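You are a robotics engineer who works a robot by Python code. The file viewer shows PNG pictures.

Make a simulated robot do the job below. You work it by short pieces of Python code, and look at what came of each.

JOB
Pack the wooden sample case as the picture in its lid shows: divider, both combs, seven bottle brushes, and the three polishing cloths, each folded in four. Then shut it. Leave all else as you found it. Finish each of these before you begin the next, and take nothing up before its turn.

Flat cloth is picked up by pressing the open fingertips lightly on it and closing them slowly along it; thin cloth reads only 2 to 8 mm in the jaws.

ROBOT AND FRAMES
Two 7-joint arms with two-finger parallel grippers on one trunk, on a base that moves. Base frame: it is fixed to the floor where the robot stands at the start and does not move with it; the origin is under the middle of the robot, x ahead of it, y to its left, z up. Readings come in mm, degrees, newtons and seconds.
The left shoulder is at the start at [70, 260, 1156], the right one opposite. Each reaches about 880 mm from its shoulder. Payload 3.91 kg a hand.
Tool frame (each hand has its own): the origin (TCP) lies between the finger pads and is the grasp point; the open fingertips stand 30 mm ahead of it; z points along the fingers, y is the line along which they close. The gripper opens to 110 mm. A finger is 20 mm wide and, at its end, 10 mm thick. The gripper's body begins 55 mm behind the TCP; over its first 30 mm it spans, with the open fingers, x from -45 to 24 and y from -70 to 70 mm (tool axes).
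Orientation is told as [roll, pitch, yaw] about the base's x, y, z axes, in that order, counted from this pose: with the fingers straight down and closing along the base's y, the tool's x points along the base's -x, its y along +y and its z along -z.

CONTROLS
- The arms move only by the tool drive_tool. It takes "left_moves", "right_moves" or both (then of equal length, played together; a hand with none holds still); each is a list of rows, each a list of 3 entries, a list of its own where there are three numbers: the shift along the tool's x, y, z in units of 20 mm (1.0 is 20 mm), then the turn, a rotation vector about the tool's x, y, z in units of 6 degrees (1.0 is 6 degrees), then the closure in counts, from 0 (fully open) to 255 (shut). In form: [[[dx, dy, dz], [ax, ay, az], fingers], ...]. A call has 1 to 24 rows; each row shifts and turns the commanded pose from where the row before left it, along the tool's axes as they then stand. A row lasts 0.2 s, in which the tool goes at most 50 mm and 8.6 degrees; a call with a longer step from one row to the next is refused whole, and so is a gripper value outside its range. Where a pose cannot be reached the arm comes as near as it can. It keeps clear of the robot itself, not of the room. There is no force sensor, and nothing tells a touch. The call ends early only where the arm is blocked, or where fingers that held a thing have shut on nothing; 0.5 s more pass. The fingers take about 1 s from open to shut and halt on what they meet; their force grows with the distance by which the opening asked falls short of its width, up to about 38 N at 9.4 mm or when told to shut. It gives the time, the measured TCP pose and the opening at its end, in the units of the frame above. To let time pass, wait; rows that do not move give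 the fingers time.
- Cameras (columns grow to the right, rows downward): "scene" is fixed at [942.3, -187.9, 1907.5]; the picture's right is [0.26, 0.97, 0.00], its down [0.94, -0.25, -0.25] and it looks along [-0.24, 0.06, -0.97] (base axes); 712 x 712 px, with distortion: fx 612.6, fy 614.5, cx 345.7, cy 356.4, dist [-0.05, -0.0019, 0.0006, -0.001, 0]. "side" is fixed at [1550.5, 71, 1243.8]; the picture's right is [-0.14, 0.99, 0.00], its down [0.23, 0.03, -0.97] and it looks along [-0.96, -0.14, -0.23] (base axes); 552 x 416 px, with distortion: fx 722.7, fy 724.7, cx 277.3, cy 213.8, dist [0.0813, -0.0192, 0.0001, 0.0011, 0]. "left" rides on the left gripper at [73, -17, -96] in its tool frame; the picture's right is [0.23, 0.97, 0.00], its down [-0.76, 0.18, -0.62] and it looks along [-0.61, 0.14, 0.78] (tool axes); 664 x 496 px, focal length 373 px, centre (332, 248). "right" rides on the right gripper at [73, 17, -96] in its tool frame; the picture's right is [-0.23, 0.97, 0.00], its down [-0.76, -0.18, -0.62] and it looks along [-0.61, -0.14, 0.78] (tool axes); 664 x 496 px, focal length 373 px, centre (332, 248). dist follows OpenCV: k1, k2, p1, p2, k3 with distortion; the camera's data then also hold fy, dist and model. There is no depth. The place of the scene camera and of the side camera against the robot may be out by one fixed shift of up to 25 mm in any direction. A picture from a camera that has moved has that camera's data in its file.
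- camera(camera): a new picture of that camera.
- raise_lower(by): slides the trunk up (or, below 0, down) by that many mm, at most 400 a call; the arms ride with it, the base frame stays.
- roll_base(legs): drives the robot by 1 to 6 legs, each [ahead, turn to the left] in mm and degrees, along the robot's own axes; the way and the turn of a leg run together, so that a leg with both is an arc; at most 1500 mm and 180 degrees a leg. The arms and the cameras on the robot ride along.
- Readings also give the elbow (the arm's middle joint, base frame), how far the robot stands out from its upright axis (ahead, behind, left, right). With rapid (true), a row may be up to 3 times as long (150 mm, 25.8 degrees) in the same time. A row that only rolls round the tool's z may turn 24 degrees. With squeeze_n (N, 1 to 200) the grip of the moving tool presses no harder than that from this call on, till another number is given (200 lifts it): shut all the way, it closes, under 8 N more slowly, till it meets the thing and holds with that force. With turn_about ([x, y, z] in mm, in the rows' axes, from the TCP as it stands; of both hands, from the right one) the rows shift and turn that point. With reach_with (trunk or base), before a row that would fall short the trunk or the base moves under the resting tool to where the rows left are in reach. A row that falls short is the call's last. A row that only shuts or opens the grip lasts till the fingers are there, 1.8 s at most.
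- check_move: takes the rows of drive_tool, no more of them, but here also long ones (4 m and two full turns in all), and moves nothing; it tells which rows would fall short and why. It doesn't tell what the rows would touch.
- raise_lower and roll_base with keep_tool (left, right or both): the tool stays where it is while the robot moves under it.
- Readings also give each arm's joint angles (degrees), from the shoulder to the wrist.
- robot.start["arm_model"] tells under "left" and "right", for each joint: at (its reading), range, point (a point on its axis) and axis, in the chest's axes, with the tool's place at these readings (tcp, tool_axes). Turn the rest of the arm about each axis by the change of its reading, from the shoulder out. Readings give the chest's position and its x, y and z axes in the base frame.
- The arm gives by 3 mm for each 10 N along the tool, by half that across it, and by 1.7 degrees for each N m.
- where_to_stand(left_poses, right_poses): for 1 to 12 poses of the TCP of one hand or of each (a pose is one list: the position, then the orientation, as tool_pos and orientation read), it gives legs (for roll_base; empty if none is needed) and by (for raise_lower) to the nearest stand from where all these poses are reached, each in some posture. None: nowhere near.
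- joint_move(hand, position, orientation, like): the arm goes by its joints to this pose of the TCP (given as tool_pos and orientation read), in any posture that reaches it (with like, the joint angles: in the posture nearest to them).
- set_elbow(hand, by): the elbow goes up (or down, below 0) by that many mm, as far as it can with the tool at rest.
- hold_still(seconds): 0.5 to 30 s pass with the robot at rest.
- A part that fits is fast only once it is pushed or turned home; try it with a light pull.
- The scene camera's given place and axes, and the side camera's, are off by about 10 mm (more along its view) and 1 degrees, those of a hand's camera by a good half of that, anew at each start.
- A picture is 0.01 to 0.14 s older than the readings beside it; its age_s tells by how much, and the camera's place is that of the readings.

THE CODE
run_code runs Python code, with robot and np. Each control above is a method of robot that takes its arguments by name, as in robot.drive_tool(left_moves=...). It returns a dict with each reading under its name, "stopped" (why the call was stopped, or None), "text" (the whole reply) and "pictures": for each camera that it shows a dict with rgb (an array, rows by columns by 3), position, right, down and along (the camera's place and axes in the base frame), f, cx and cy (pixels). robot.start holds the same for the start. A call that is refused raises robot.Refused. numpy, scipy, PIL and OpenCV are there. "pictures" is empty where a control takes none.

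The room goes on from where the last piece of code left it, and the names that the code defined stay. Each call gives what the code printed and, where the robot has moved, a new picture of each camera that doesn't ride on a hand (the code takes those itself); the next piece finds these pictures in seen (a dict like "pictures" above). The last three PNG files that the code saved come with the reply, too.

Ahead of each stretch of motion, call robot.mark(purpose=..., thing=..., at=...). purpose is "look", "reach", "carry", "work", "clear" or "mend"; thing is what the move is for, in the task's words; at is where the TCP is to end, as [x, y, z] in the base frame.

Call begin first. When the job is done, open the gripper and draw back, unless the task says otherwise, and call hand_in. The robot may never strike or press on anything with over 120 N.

Request:
begin()

```text
The code runs in /workdir/runs/start0.
clock: 0.0
left_tool_pos: [607.0, 182.8, 1131.9]
left_orientation: [-0.1, 0.0, -0.2]
left_opening: 110.0
left_joint angles: [131.0, 6.9, -132.2, 68.2, -73.9, 50.5, 142.7]
left_elbow: [369.0, 283.0, 1388.0]
right_tool_pos: [351.7, -161.6, 1215.1]
right_orientation: [0.2, -0.2, -0.1]
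right_opening: 110.0
right_joint angles: [151.5, 26.2, -102.0, 121.0, -73.0, 54.9, -172.4]
right_elbow: [244.0, -400.0, 1463.0]
trunk travel left (down, up): [-666.0, 274.0]
robot x, y, heading: [-0.2, -3.3, -0.3]
stands out: [660.0, 280.0, 360.0, 470.0]
chest position: [0.2, 0.0, 1155.5]
chest axes: [[1.0, 0.0, -0.0002], [0.0, 1.0, 0.0], [0.0002, 0.0, 1.0]]
at 0 s; pictures: scene, side
```

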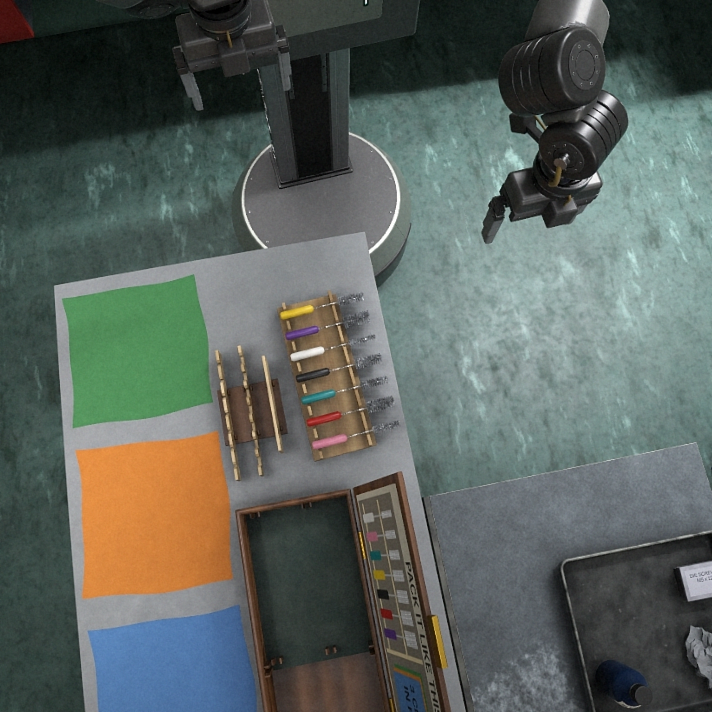

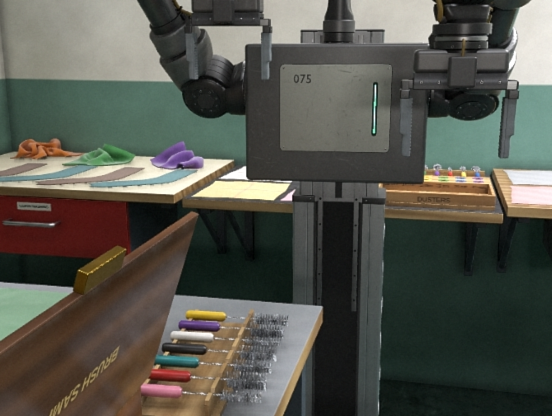

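```python
import cv2, json
from PIL import Image
print(robot.start.keys())
for k,v in robot.start.items():
    if k not in ('pictures','text'): print(k, v)
for k,p in robot.start['pictures'].items():
    print(k,{a:b for a,b in p.items() if a!='rgb'})
sc=robot.start['pictures']['scene']['rgb']
Image.fromarray(sc[230:712,30:512]).resize((1446,1446),Image.LANCZOS).save('a.png')
l=robot.camera(camera='left'); r=robot.camera(camera='right')
print(l['text'])
Image.fromarray(l['pictures']['left']['rgb']).save('l.png')
Image.fromarray(r['pictures']['right']['rgb']).save('r.png')
```

```text
dict_keys(['stopped', 'text', 'clock', 'left_tool_pos', 'left_orientation', 'left_opening', 'left_joint angles', 'left_elbow', 'right_tool_pos', 'right_orientation', 'right_opening', 'right_joint angles', 'right_elbow', 'trunk travel left (down, up)', 'robot x, y, heading', 'stands out', 'chest position', 'chest axes', 'pictures', 'arm_model'])
stopped None
clock 0.0
left_tool_pos [607.0, 182.8, 1131.9]
left_orientation [-0.1, 0.0, -0.2]
left_opening 110.0
left_joint angles [131.0, 6.9, -132.2, 68.2, -73.9, 50.5, 142.7]
left_elbow [369.0, 283.0, 1388.0]
right_tool_pos [351.7, -161.6, 1215.1]
right_orientation [0.2, -0.2, -0.1]
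right_opening 110.0
right_joint angles [151.5, 26.2, -102.0, 121.0, -73.0, 54.9, -172.4]
right_elbow [244.0, -400.0, 1463.0]
trunk travel left (down, up) [-666.0, 274.0]
robot x, y, heading [-0.2, -3.3, -0.3]
stands out [660.0, 280.0, 360.0, 470.0]
chest position [0.2, 0.0, 1155.5]
chest axes [[1.0, 0.0, -0.0002], [0.0, 1.0, 0.0], [0.0002, 0.0, 1.0]]
arm_model {'left': {'at': [131.0, 6.94, -132.24, 68.21, -73.95, 50.53, 142.66], 'range': [[-66.0, 170.0], [-23.0, 147.0], [-147.0, 147.0], [2.0, 144.0], [-84.0, 84.0], [-115.0, 115.0], [-172.0, 172.0]], 'point': [[69.8, 187.8, 0.1], [69.8, 260.2, 0.1], [154.8, 273.9, 74.0], [369.0, 283.1, 232.6], [558.9, 147.1, 216.0], [606.6, 183.2, 166.7], [606.6, 183.1, 111.7]], 'axis': [[0.0, -1.0, 0.0], [-0.6561, 0.0, 0.7546], [-0.7491, -0.1209, -0.6513], [0.4245, 0.6672, -0.6121], [-0.5068, -0.3851, -0.7713], [-0.6037, 0.7972, -0.0013], [0.0, 0.0017, 1.0]], 'slides': [False, False, False, False, False, False, False], 'tcp': [606.6, 182.9, -23.3], 'tool_axes': [[-1.0, 0.0036, 0.0], [0.0036, 1.0, -0.0017], [0.0, -0.0017, -1.0]]}, 'right': {'at': [151.47, 26.24, -101.97, 121.01, -72.97, 54.9, -172.39], 'range': [[-66.0, 170.0], [-23.0, 147.0], [-147.0, 147.0], [2.0, 144.0], [-84.0, 84.0], [-115.0, 115.0], [-172.0, 172.0]], 'point': [[69.8, -187.8, 0.1], [69.8, -260.1, 0.1], [118.4, -310.3, 89.6], [243.9, -400.2, 307.0], [287.6, -170.6, 294.1], [350.6, -162.1, 249.8], [350.8, -161.9, 194.8]], 'axis': [[0.0, -1.0, 0.0], [0.8787, 0.0, -0.4774], [0.4282, -0.4422, 0.7881], [-0.8158, 0.186, 0.5476], [0.5673, 0.0731, 0.8203], [-0.1314, 0.9913, 0.0025], [0.0034, 0.003, -1.0]], 'slides': [False, False, False, False, False, False, False], 'tcp': [351.3, -161.5, 59.8], 'tool_axes': [[-1.0, 0.0011, -0.0034], [0.0011, 1.0, 0.003], [0.0034, 0.003, -1.0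]]}}
scene {'position': array([ 942.3, -187.9, 1907.5]), 'right': array([0.2595, 0.9657, 0.    ]), 'down': array([ 0.935 , -0.2513, -0.2502]), 'along': array([-0.2416,  0.0649, -0.9682]), 'f': 612.6, 'cx': 345.7, 'cy': 356.4, 'fy': 614.5, 'dist': array([-0.05  , -0.0019,  0.0006, -0.001 ,  0.    ]), 'model': 'radial', 'age_s': 0.044}
right {'position': array([ 278.1, -145.6, 1310.7]), 'right': array([0.2286, 0.9735, 0.0031]), 'down': array([ 0.7583, -0.18  ,  0.6264]), 'along': array([ 0.6105, -0.1408, -0.7795]), 'f': 372.7, 'cx': 332.0, 'cy': 248.0, 'age_s': 0.029}
left {'position': array([ 533.4,  164.9, 1227.9]), 'right': array([-0.2234,  0.9747, -0.0028]), 'down': array([0.7615, 0.1763, 0.6237]), 'along': array([ 0.6085,  0.1373, -0.7816]), 'f': 372.7, 'cx': 332.0, 'cy': 248.0, 'age_s': 0.054}
side {'position': array([1550.5,   71. , 1243.8]), 'right': array([-0.1442,  0.9895,  0.    ]), 'down': array([ 0.2259,  0.0329, -0.9736]), 'along': array([-0.9634, -0.1404, -0.2283]), 'f': 722.7, 'cx': 277.3, 'cy': 213.8, 'fy': 724.7, 'dist': array([ 0.0813, -0.0192,  0.0001,  0.0011,  0.    ]), 'model': 'radial', 'age_s': 0.044}
taken
at 0 s; pictures: a.png, l.png, r.png
```

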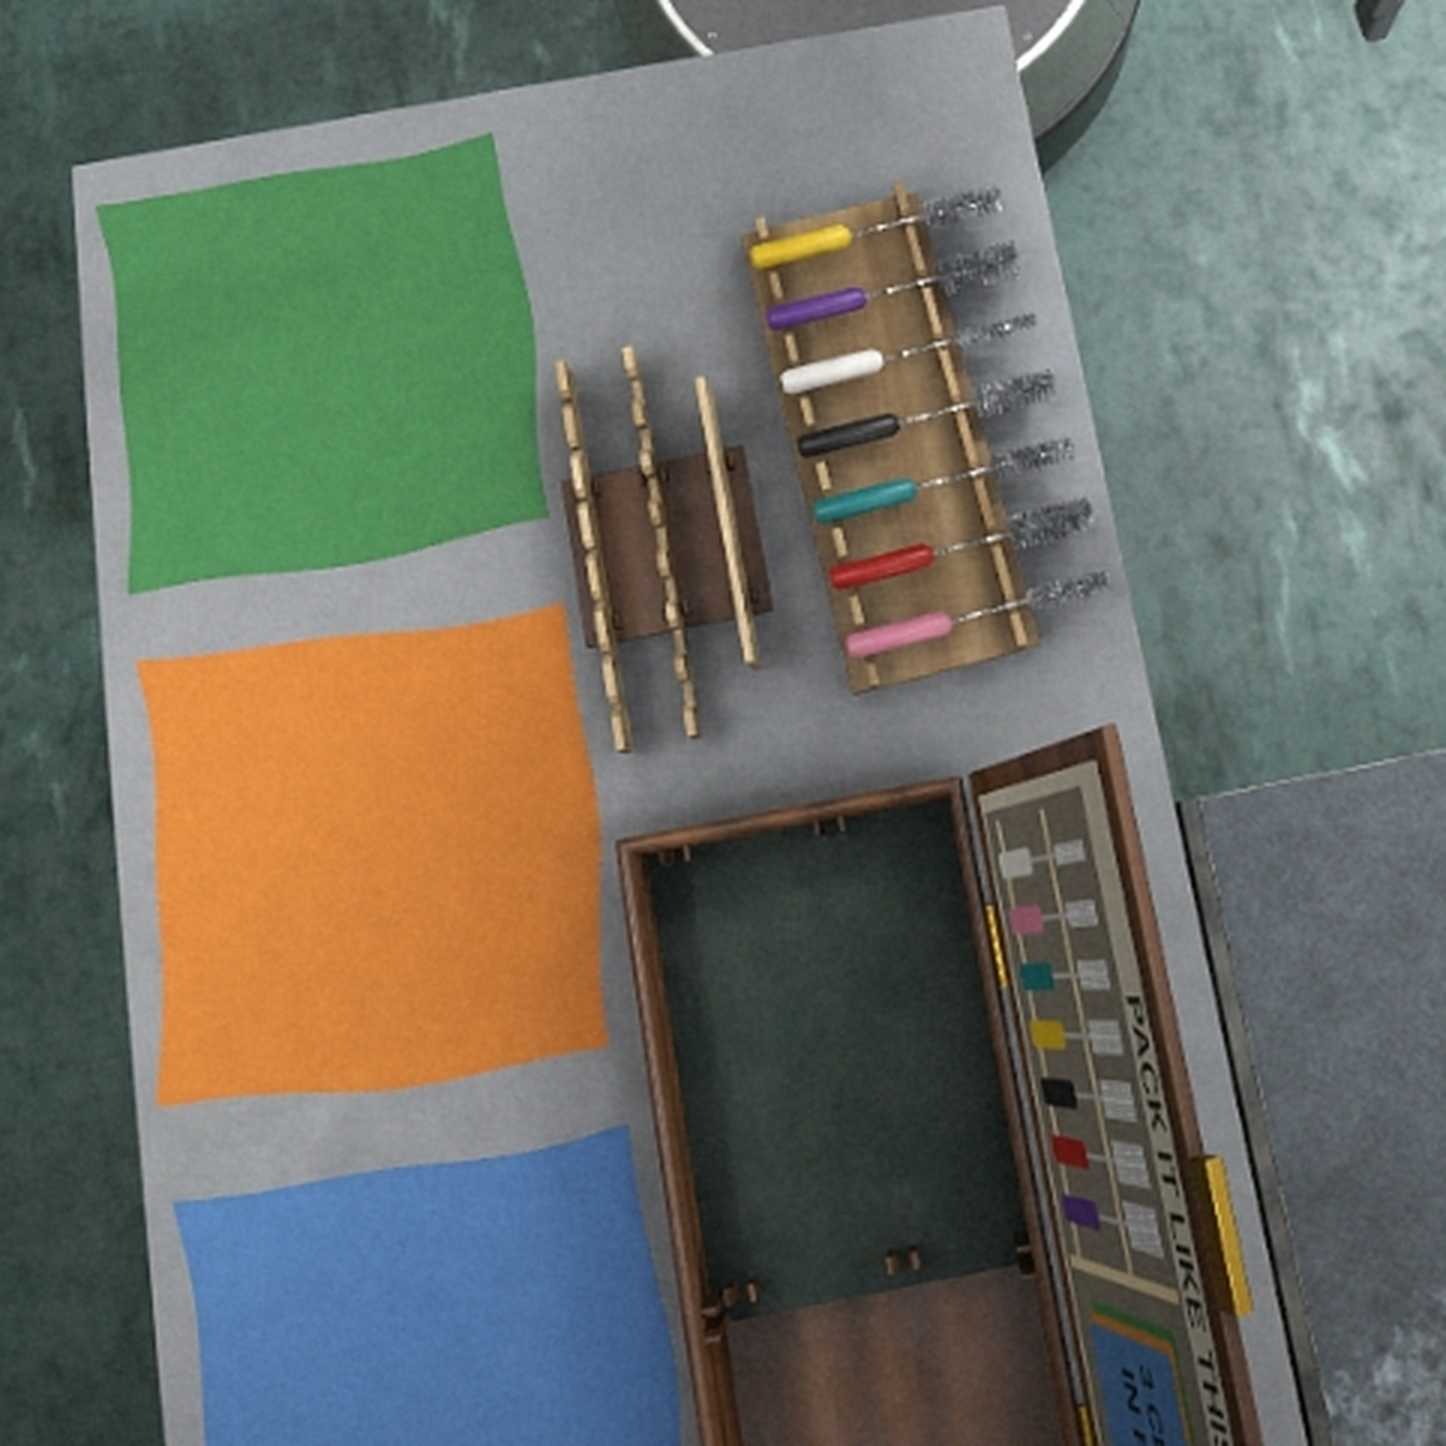

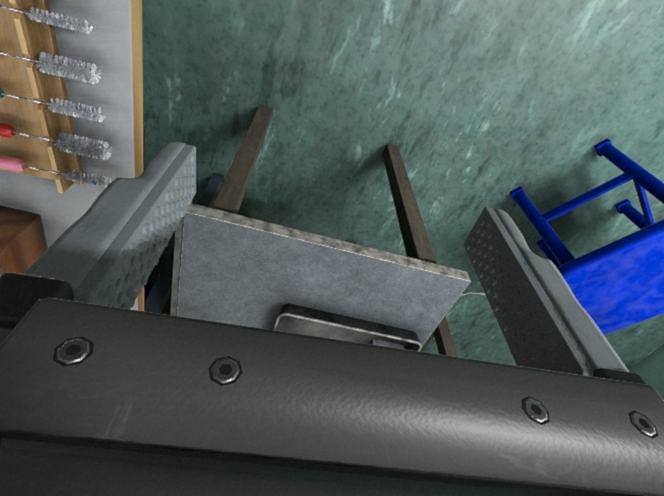

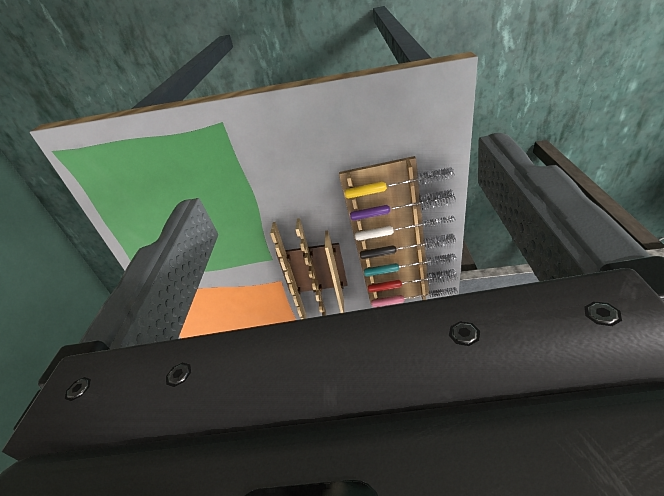

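```python
from scipy.spatial.transform import Rotation as Rot
def Kof(p): return np.array([[p['f'],0,p['cx']],[0,p.get('fy',p['f']),p['cy']],[0,0,1.]])
def Rof(p): return np.array([p['right'],p['down'],p['along']],float)
def ray(p,uv):
    uv=np.array(uv,float).reshape(-1,1,2)
    n=cv2.undistortPoints(uv,Kof(p),np.array(p.get('dist',np.zeros(5)),float)).reshape(-1,2)
    d=np.c_[n,np.ones(len(n))]@Rof(p)
    d/=np.linalg.norm(d,axis=1)[:,None]
    return d if len(d)>1 else d[0]
def onz(p,uv,z):
    d=np.atleast_2d(ray(p,uv)); o=np.array(p['position'],float)
    r=o+d*((z-o[2])/d[:,2])[:,None]
    return r if len(r)>1 else r[0]
def proj(p,X):
    X=np.array(X,float); s=X.shape
    c=(X.reshape(-1,3)-p['position'])@Rof(p).T
    x=c[:,0]/c[:,2]; y=c[:,1]/c[:,2]
    k=np.array(p.get('dist',np.zeros(5)),float)
    r2=x*x+y*y; f=1+k[0]*r2+k[1]*r2*r2+k[4]*r2**3
    xd=x*f+2*k[2]*x*y+k[3]*(r2+2*x*x); yd=y*f+k[2]*(r2+2*y*y)+2*k[3]*x*y
    K=Kof(p)
    u=K[0,0]*xd+K[0,2]; v=K[1,1]*yd+K[1,2]
    u[c[:,2]<=0]=-1e4
    return np.stack([u,v],-1).reshape(s[:-1]+(2,))
def tri(obs):
    A=np.zeros((3,3));b=np.zeros(3);rs=[]
    for p,uv in obs:
        d=ray(p,uv);M=np.eye(3)-np.outer(d,d);A+=M;b+=M@p['position'];rs.append((M,np.array(p['position'])))
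    X=np.linalg.solve(A,b)
    return X,[round(float(np.linalg.norm(M@(X-o))),1) for M,o in rs]
S0=robot.start['pictures']['scene'];D0=robot.start['pictures']['side'];L0=l['pictures']['left'];R0=r['pictures']['right']
np.set_printoptions(precision=1,suppress=True)
print('corner L',tri([(S0,(364.5,232.5)),(R0,(476.5,57)),(D0,(322,307))]))
print('corner R',tri([(S0,(54,285.5)),(R0,(31,131))]))
print('green1',tri([(S0,(62,298.5)),(R0,(52,151))]))
print('green2',tri([(S0,(194.5,274.5)),(R0,(224,123))]))
print('green3',tri([(S0,(212,403)),(R0,(271,260))]))
print('yellow',tri([(S0,(297,312)),(R0,(365,190)),(D0,(205,314))]))
def crop(p,box,s,name):
    im=Image.fromarray(p['rgb'] if isinstance(p,dict) else p).crop(box)
    im=im.resize((int(im.width*s),int(im.height*s)),Image.BICUBIC); im.save(name); return im
crop(S0,(330,460,480,712),6,'a.png')
crop(D0,(0,190,340,416),4,'b.png')
crop(R0,(250,140,480,330),6,'c.png')
```

```text
corner L (array([426.9, -10.4, 817.7]), [12.9, 15.5, 9.5])
corner R (array([ 376.9, -626. ,  780.5]), [7.6, 7.6])
green1 (array([ 409.9, -612.9,  785.1]), [7.0, 7.0])
green2 (array([ 429.5, -347.1,  787.2]), [9.7, 9.7])
green3 (array([ 687.5, -365.6,  789.4]), [9.7, 9.7])
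yellow (array([ 562.3, -174.3,  844.1]), [12.2, 17.4, 11.7])
at 0 s; pictures: a.png, b.png, c.png
```

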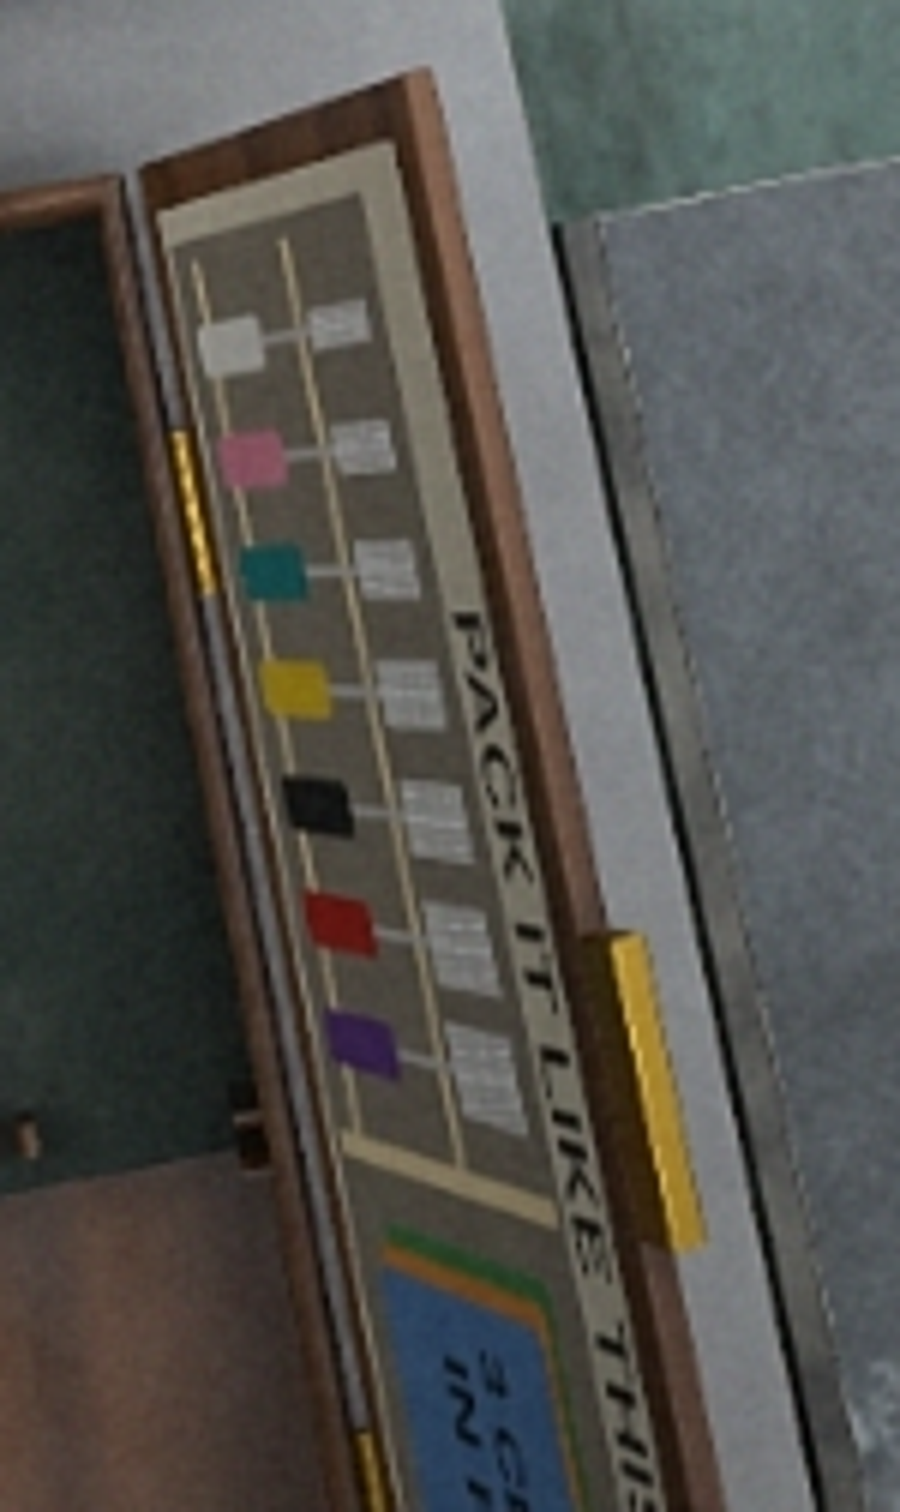

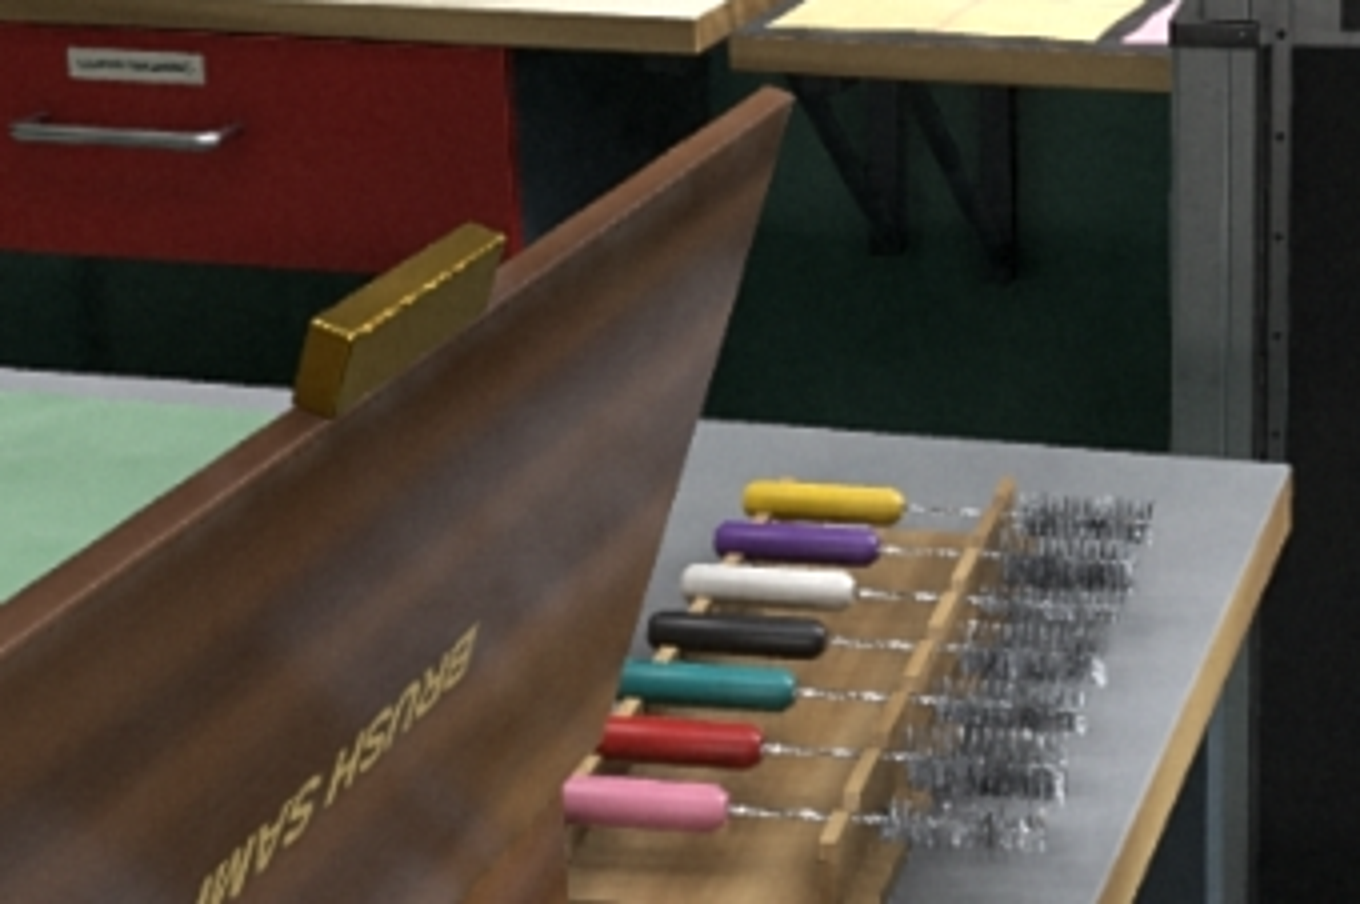

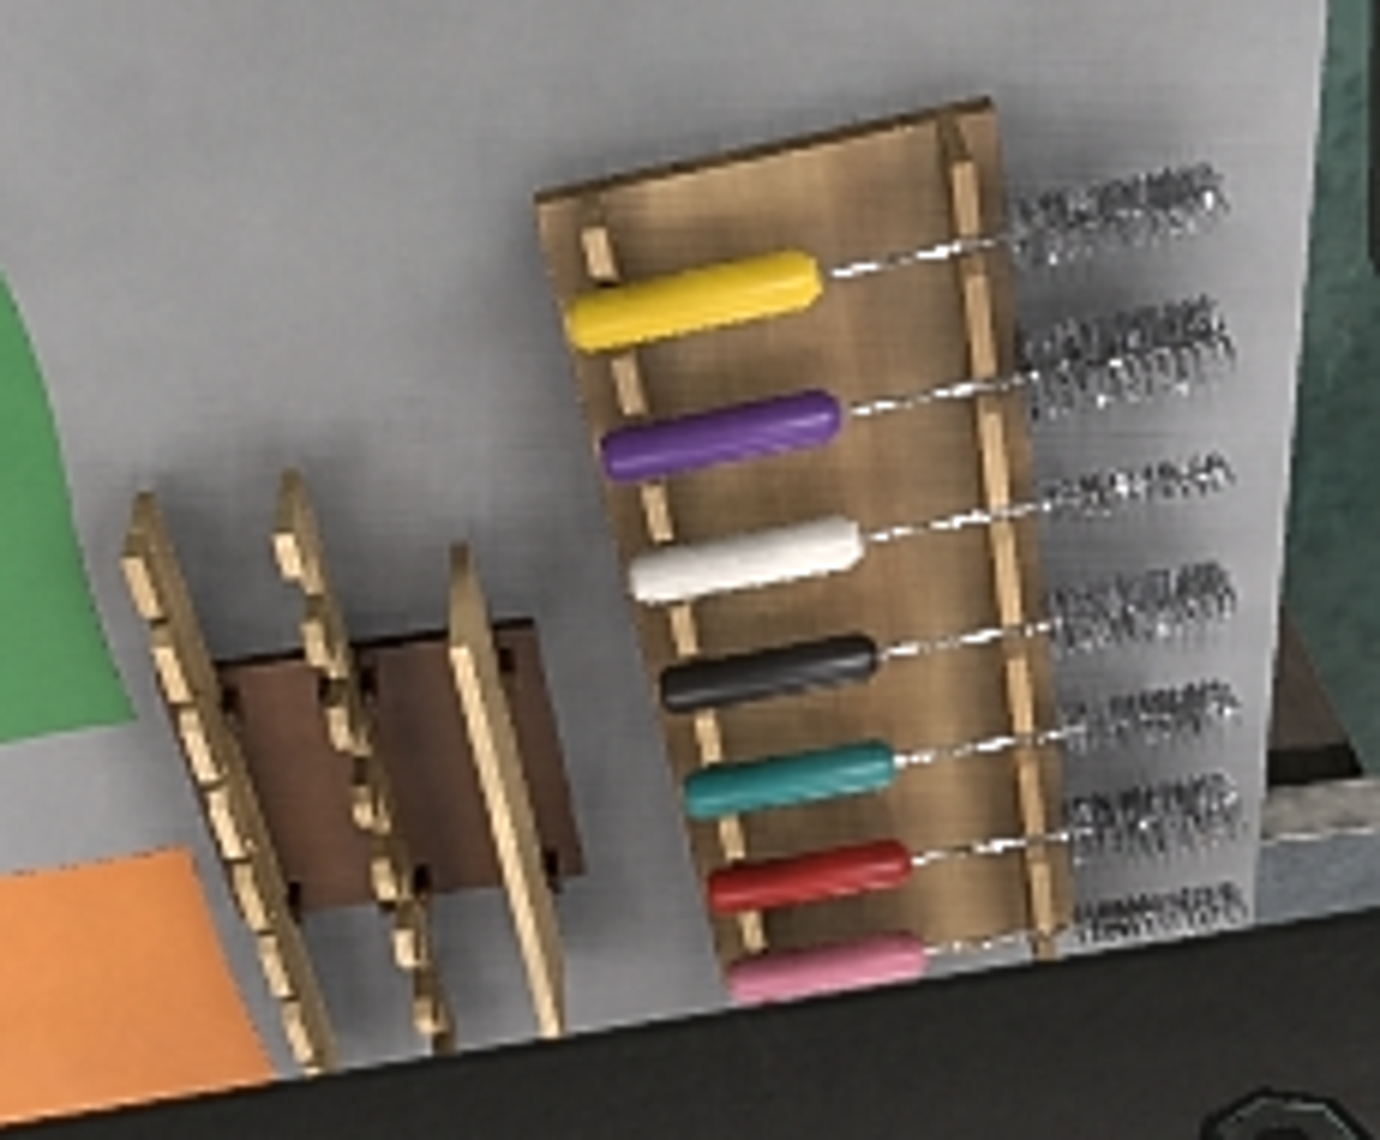

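```python
def topview(p,z,x0,x1,y0,y1,s,name=None,grid=100):
    # picture: right = +x, up = +y
    xs=np.arange(x0,x1,1/s); ys=np.arange(y1,y0,-1/s)
    X,Y=np.meshgrid(xs,ys); P=np.stack([X,Y,np.full_like(X,z)],-1)
    uv=proj(p,P).astype(np.float32)
    im=cv2.remap(p['rgb'],uv[...,0],uv[...,1],cv2.INTER_CUBIC)
    if grid:
        im=im.copy(); ov=im.copy()
        for x in range(int(np.ceil(x0/grid)*grid),int(x1),grid):
            c=int((x-x0)*s); cv2.line(ov,(c,0),(c,im.shape[0]),(255,255,0),1)
        for y in range(int(np.ceil(y0/grid)*grid),int(y1),grid):
            c=int((y1-y)*s); cv2.line(ov,(0,c),(im.shape[1],c),(255,255,0),1)
        im=cv2.addWeighted(im,0.7,ov,0.3,0)
        for x in range(int(np.ceil(x0/grid)*grid),int(x1),grid):
            cv2.putText(im,str(x),(int((x-x0)*s)+2,12),0,0.4,(255,255,255),1)
        for y in range(int(np.ceil(y0/grid)*grid),int(y1),grid):
            cv2.putText(im,str(y),(2,int((y1-y)*s)-2),0,0.4,(255,255,255),1)
    if name: Image.fromarray(im).save(name)
    return im
topview(S0,795,300,1350,-800,300,1.3,'a.png')
topview(S0,0,-1200,1800,-1800,1400,0.4,'b.png',200)
topview(R0,795,300,900,-700,50,1.5,'c.png');
```

```text
at 0 s; pictures: a.png, b.png, c.png
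```

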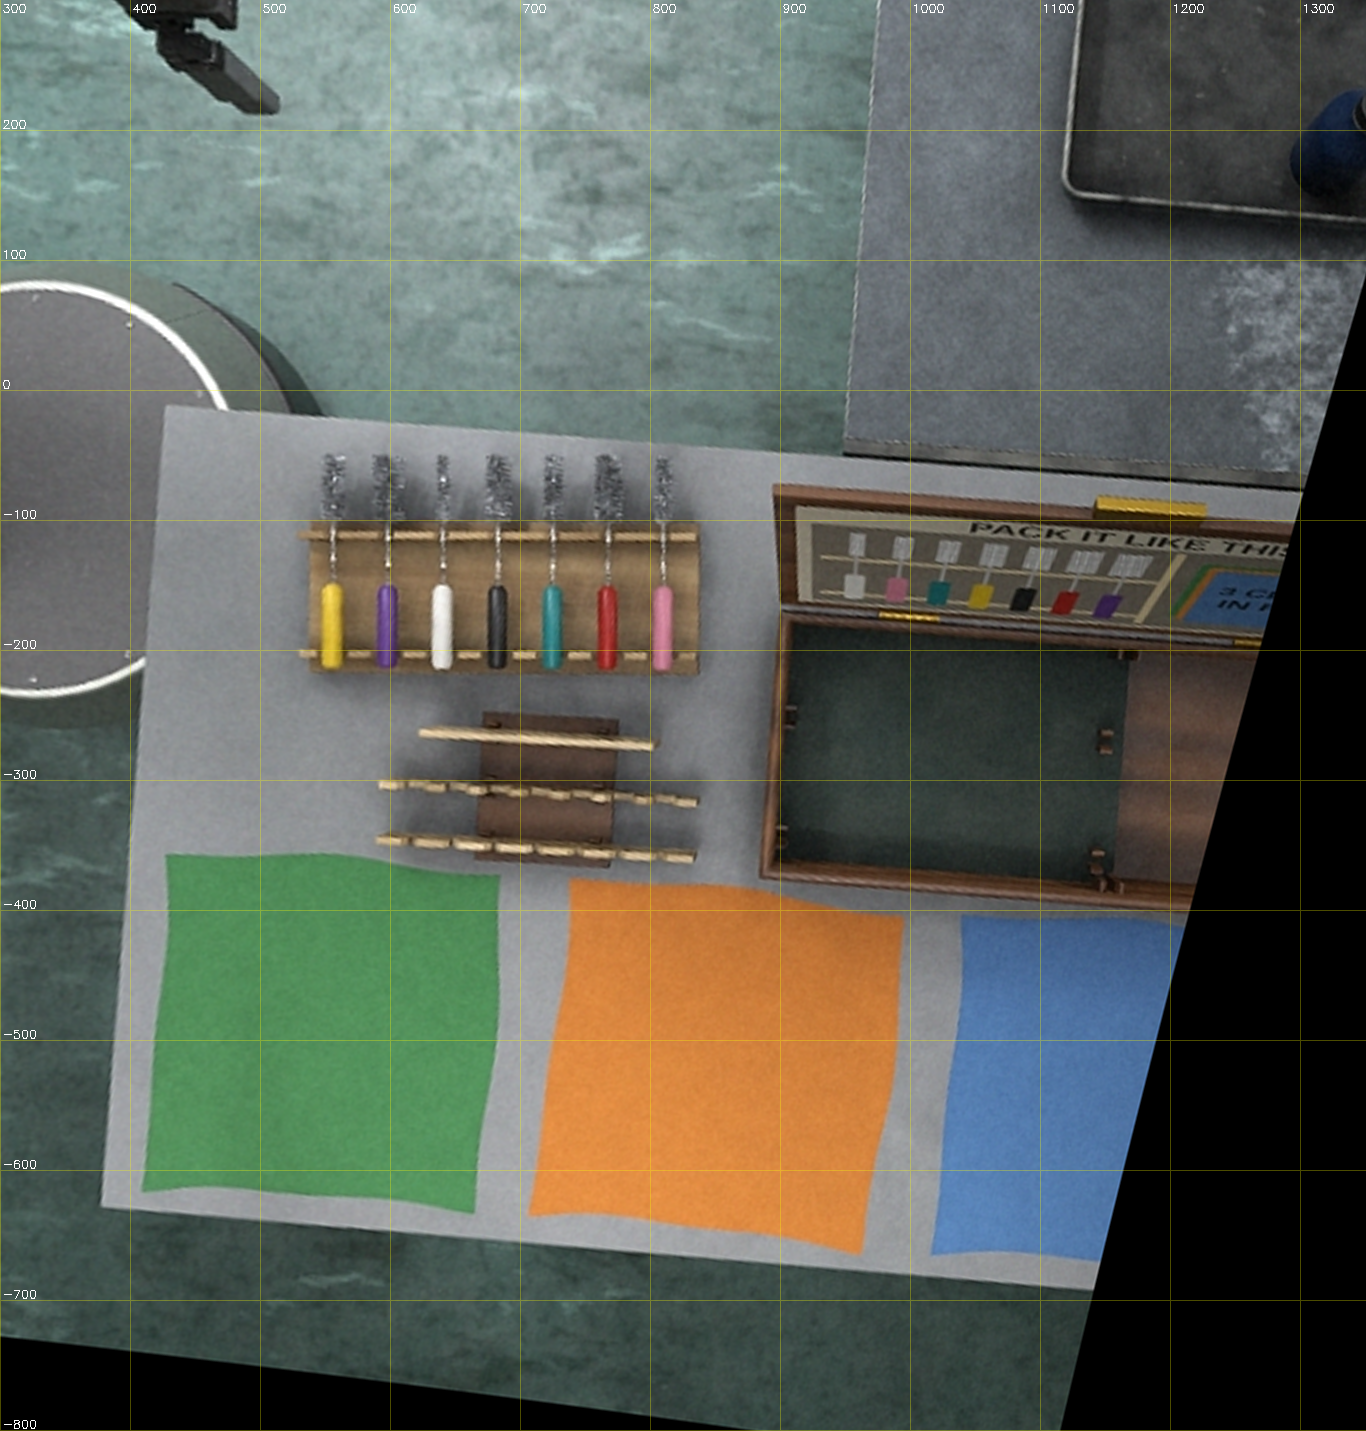

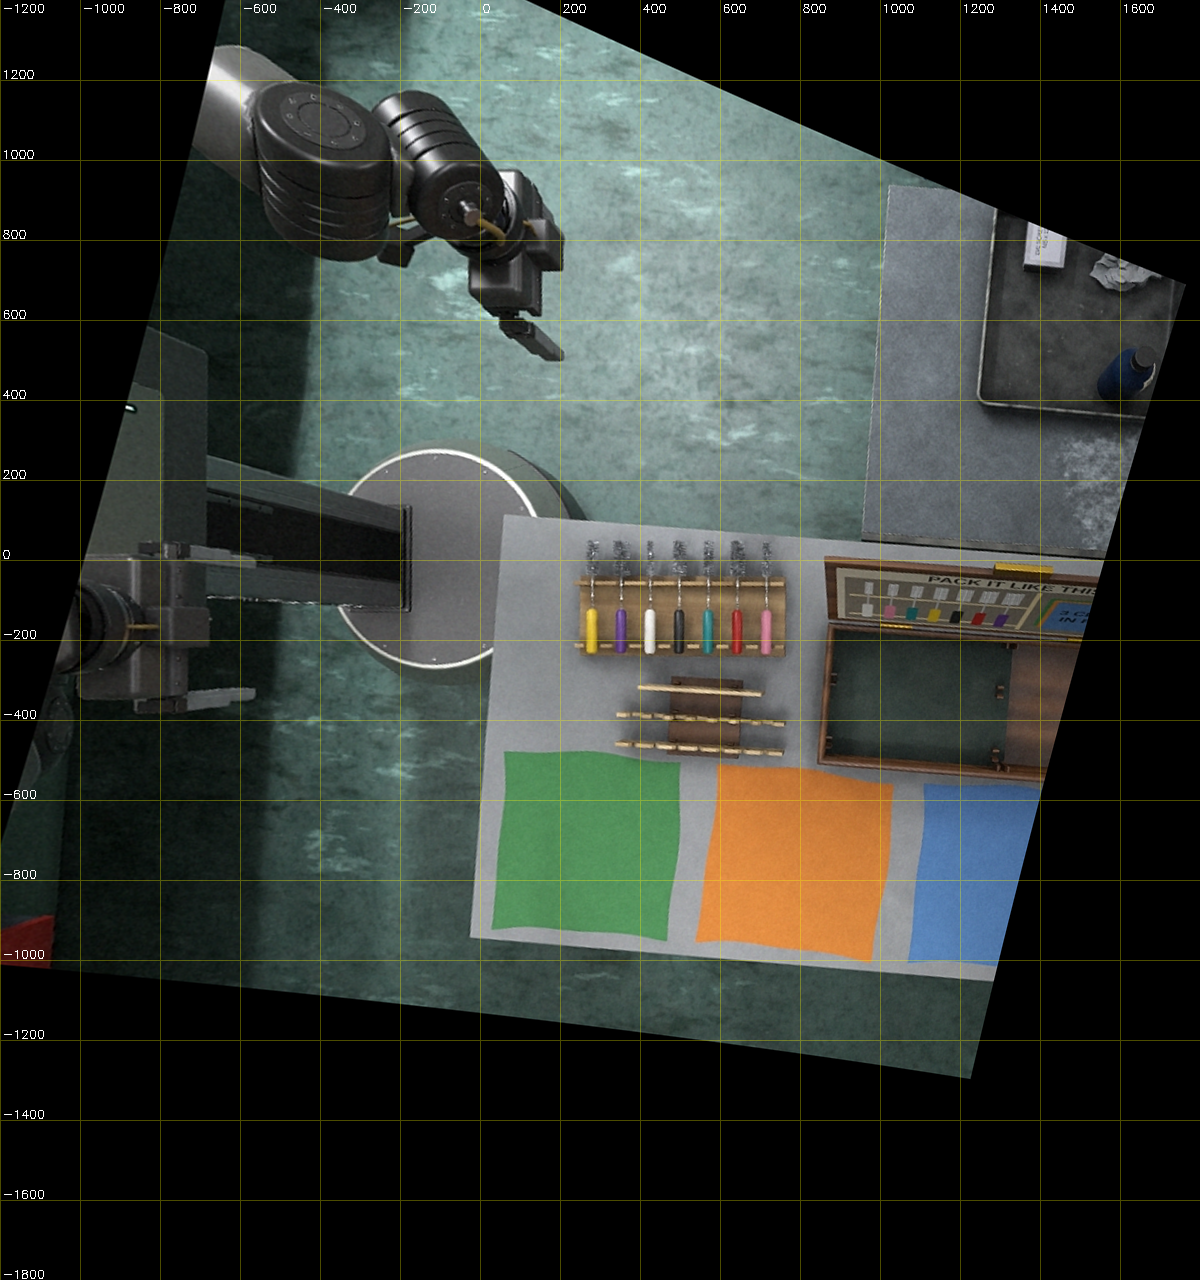

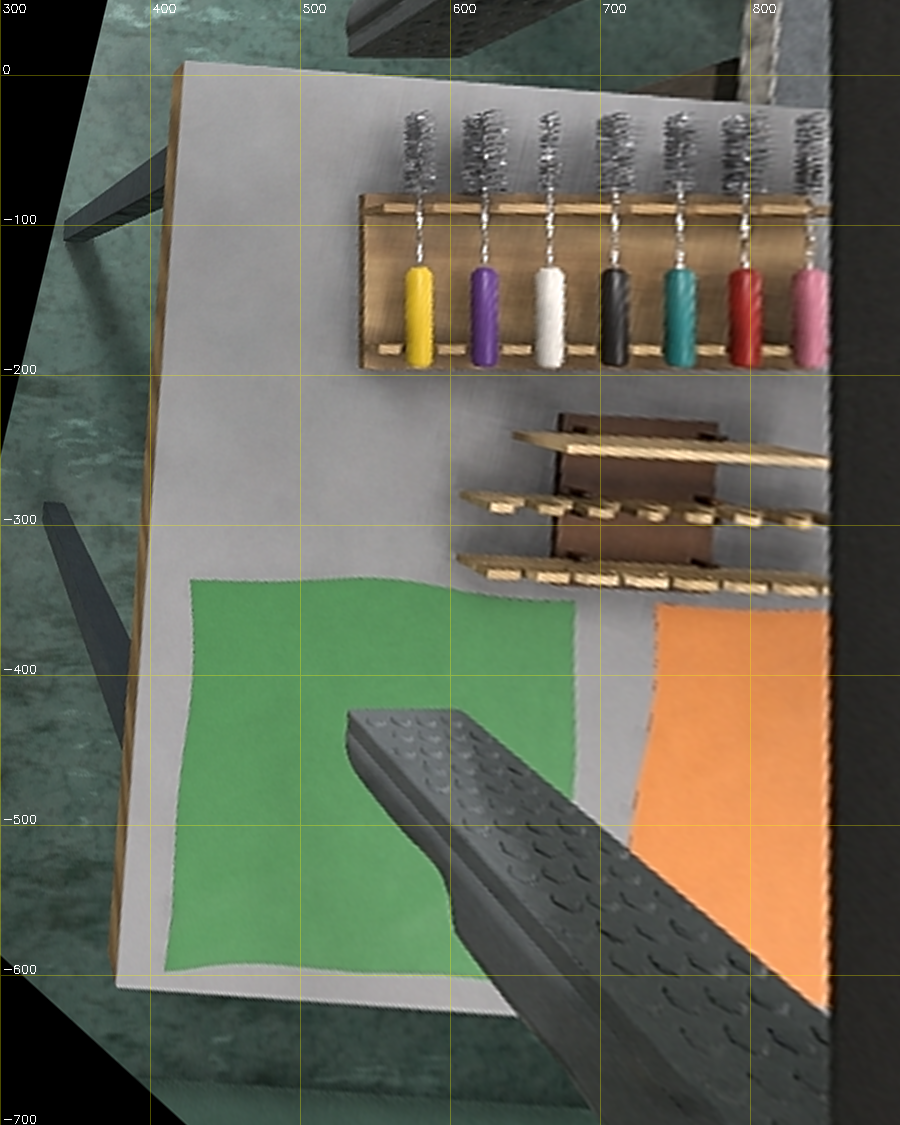

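```python
topview(R0,0,-400,2400,-2200,600,0.45,'a.png',200)
im=R0['rgb'][100:480,0:200].astype(float); im=np.clip((im/255)**0.6*255*1.3,0,255).astype(np.uint8)
crop(im,(0,0,200,380),4,'b.png')
crop(D0,(0,0,552,416),2.6,'c.png')
print(onz(R0,[(0,215),(100,285)],0))
```

```text
[[  809.6 -1697.8     0. ]
 [ 1268.5 -1539.1     0. ]]
at 0 s; pictures: a.png, b.png, c.png
```

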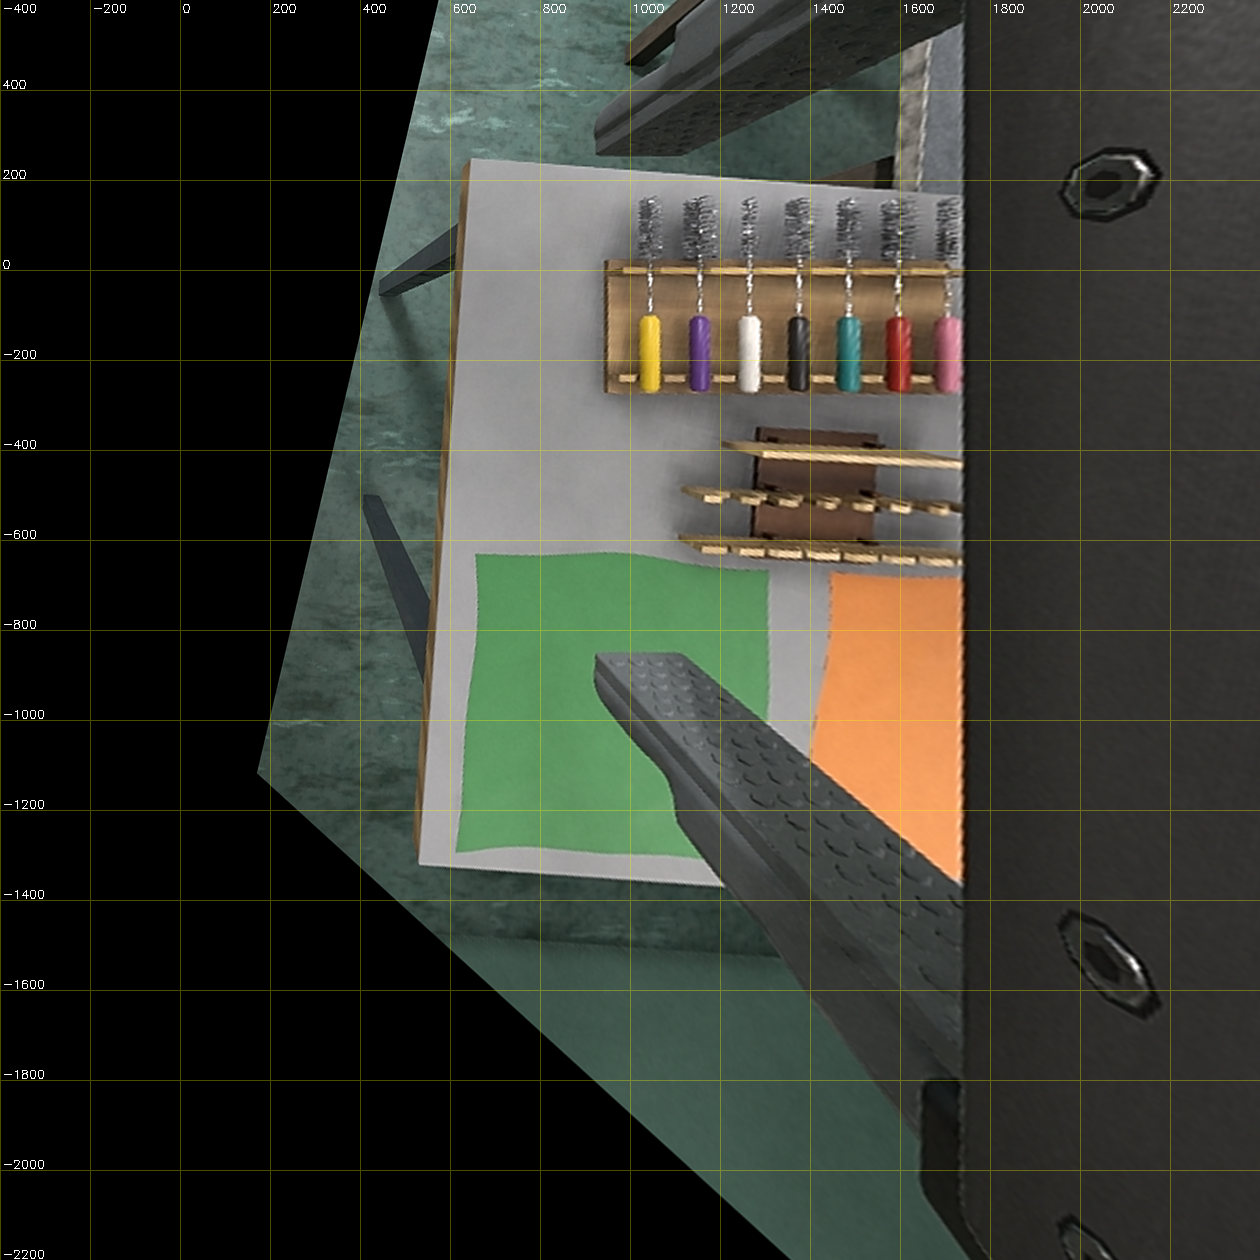

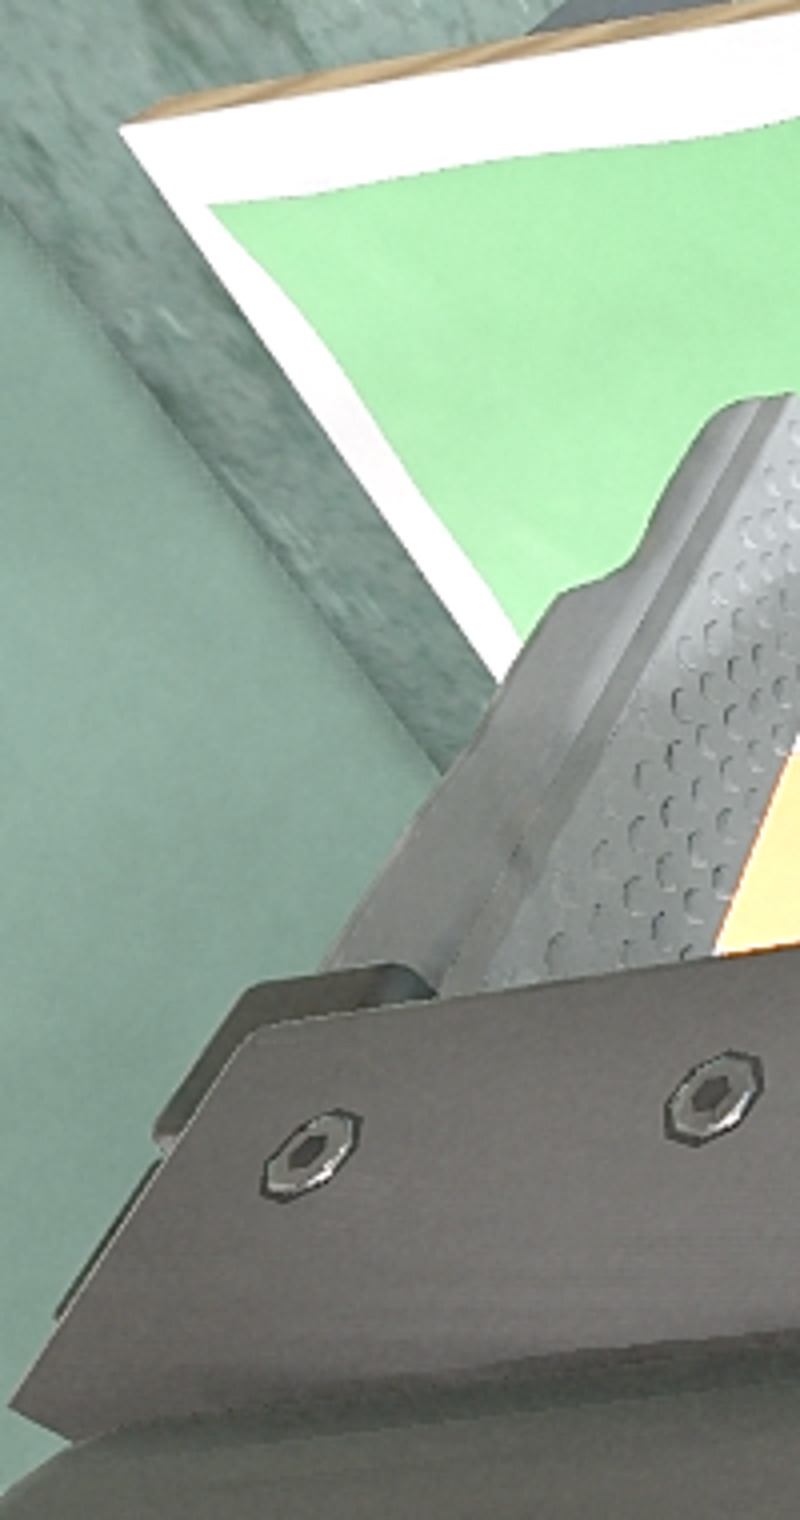

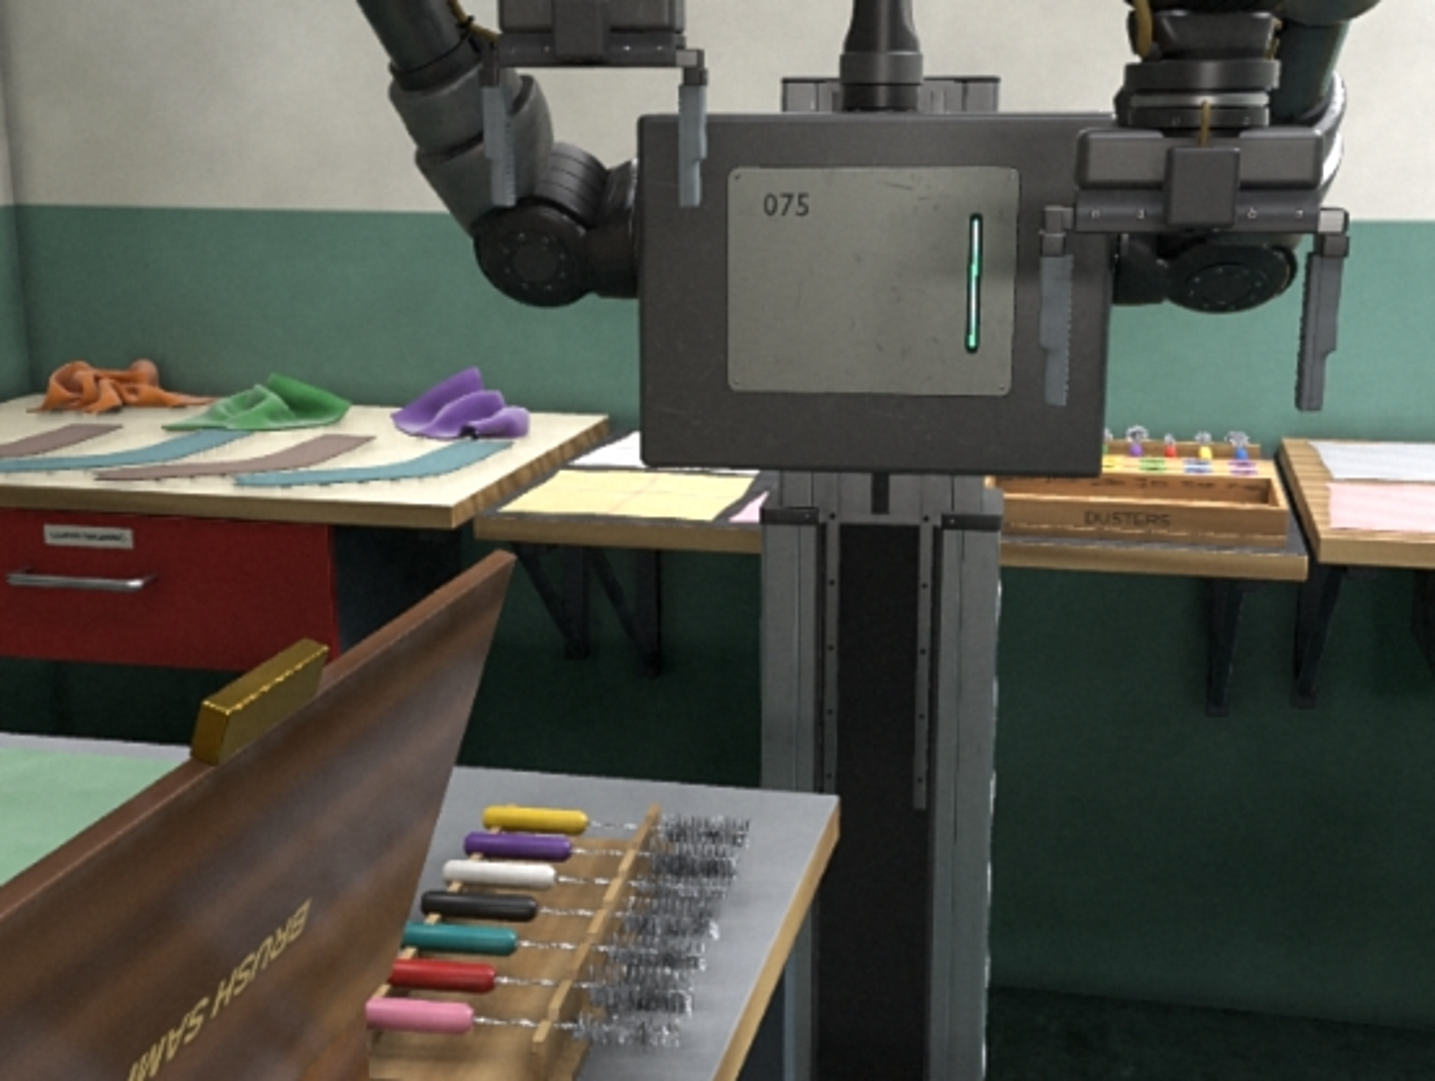

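```python
AM=robot.start['arm_model']
def fk(h,q):
    m=AM[h]; R=np.eye(3); t=np.zeros(3); pts=[]
    for i in range(7):
        p=np.array(m['point'][i]); a=np.array(m['axis'][i]); a=a/np.linalg.norm(a)
        pts.append(R@p+t)
        Ri=Rot.from_rotvec(a*np.radians(q[i]-m['at'][i])).as_matrix()
        t=t+R@(p-Ri@p); R=R@Ri
    return R@np.array(m['tcp'])+t, R@np.array(m['tool_axes']).T, np.array(pts)
RD=np.diag([-1.,1,-1])
def ori2R(o): return Rot.from_euler('xyz',o,degrees=True).as_matrix()@RD
def R2ori(R): return Rot.from_matrix(R@RD).as_euler('xyz',degrees=True)
for h in ('left','right'):
    p,R,pts=fk(h,robot.start[h+'_joint angles']); print(p,R2ori(R),robot.start[h+'_orientation']); 
    print(np.linalg.norm(np.diff(pts,axis=0),axis=1))
    for q4 in (2,10,20,30,45,60):
        q=list(AM[h]['at']); q[3]=q4; q[4]=0
        _,_,pts=fk(h,q); print(q4,np.linalg.norm(pts[5]-pts[1]).round(),end='; ')
    print()
print('bench',tri([(S0,(33,37)),(D0,(130,258))]))
print(onz(D0,(175,195),900),onz(D0,(175,195),850), onz(D0,(183,198),850))
print('lid top',tri([(S0,(400.5,471.5)),(D0,(195,213))]))
print('knob',tri([(S0,(435,616)),(D0,(122,247.5))]),tri([(S0,(445,668)),(D0,(83,272))]))
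# base & column
print('base top ring', onz(S0,[(244,200),(400,200),(322,133)],280), onz(S0,[(277,186),(353,170)],280))
print('chest',tri([(S0,(417,35)),(D0,(424,181))]))
```

```text
[606.8 182.3 -23.2] [-0.1 -0.1 -0.3] [-0.1, 0.0, -0.2]
[ 72.4 113.5 266.7 234.2  77.5  55. ]
2 689.0; 10 691.0; 20 688.0; 30 681.0; 45 660.0; 60 628.0; 
[ 351.3 -161.5   59.8] [ 0.1 -0.2 -0.1] [0.2, -0.2, -0.1]
[ 72.3 113.5 266.6 234.1  77.5  55. ]
2 689.0; 10 691.0; 20 688.0; 30 681.0; 45 660.0; 60 628.0; 
bench (array([-400. , -653.1,  633.9]), [4.3, 4.3])
[ -55.9 -405.   900. ] [-289.5 -474.2  850. ] [-255.1 -442.6  850. ]
lid top (array([ 907.3, -102.4, 1089.3]), [1.5, 1.5])
knob (array([1086.8, -109.6, 1105.8]), [3.9, 3.9]) (array([1146.1, -114. , 1106.8]), [5.1, 5.1])
base top ring [[  -0.8 -245.1  280. ]
 [ 118.9  199.4  280. ]
 [-160.8   33.9  280. ]] [[ -20.2 -140.4  280. ]
 [ -13.1   91.6  280. ]]
chest (array([165.3, 153.5, 989.9]), [2.3, 2.3])
at 0 s; pictures: none, as the robot has not moved
```

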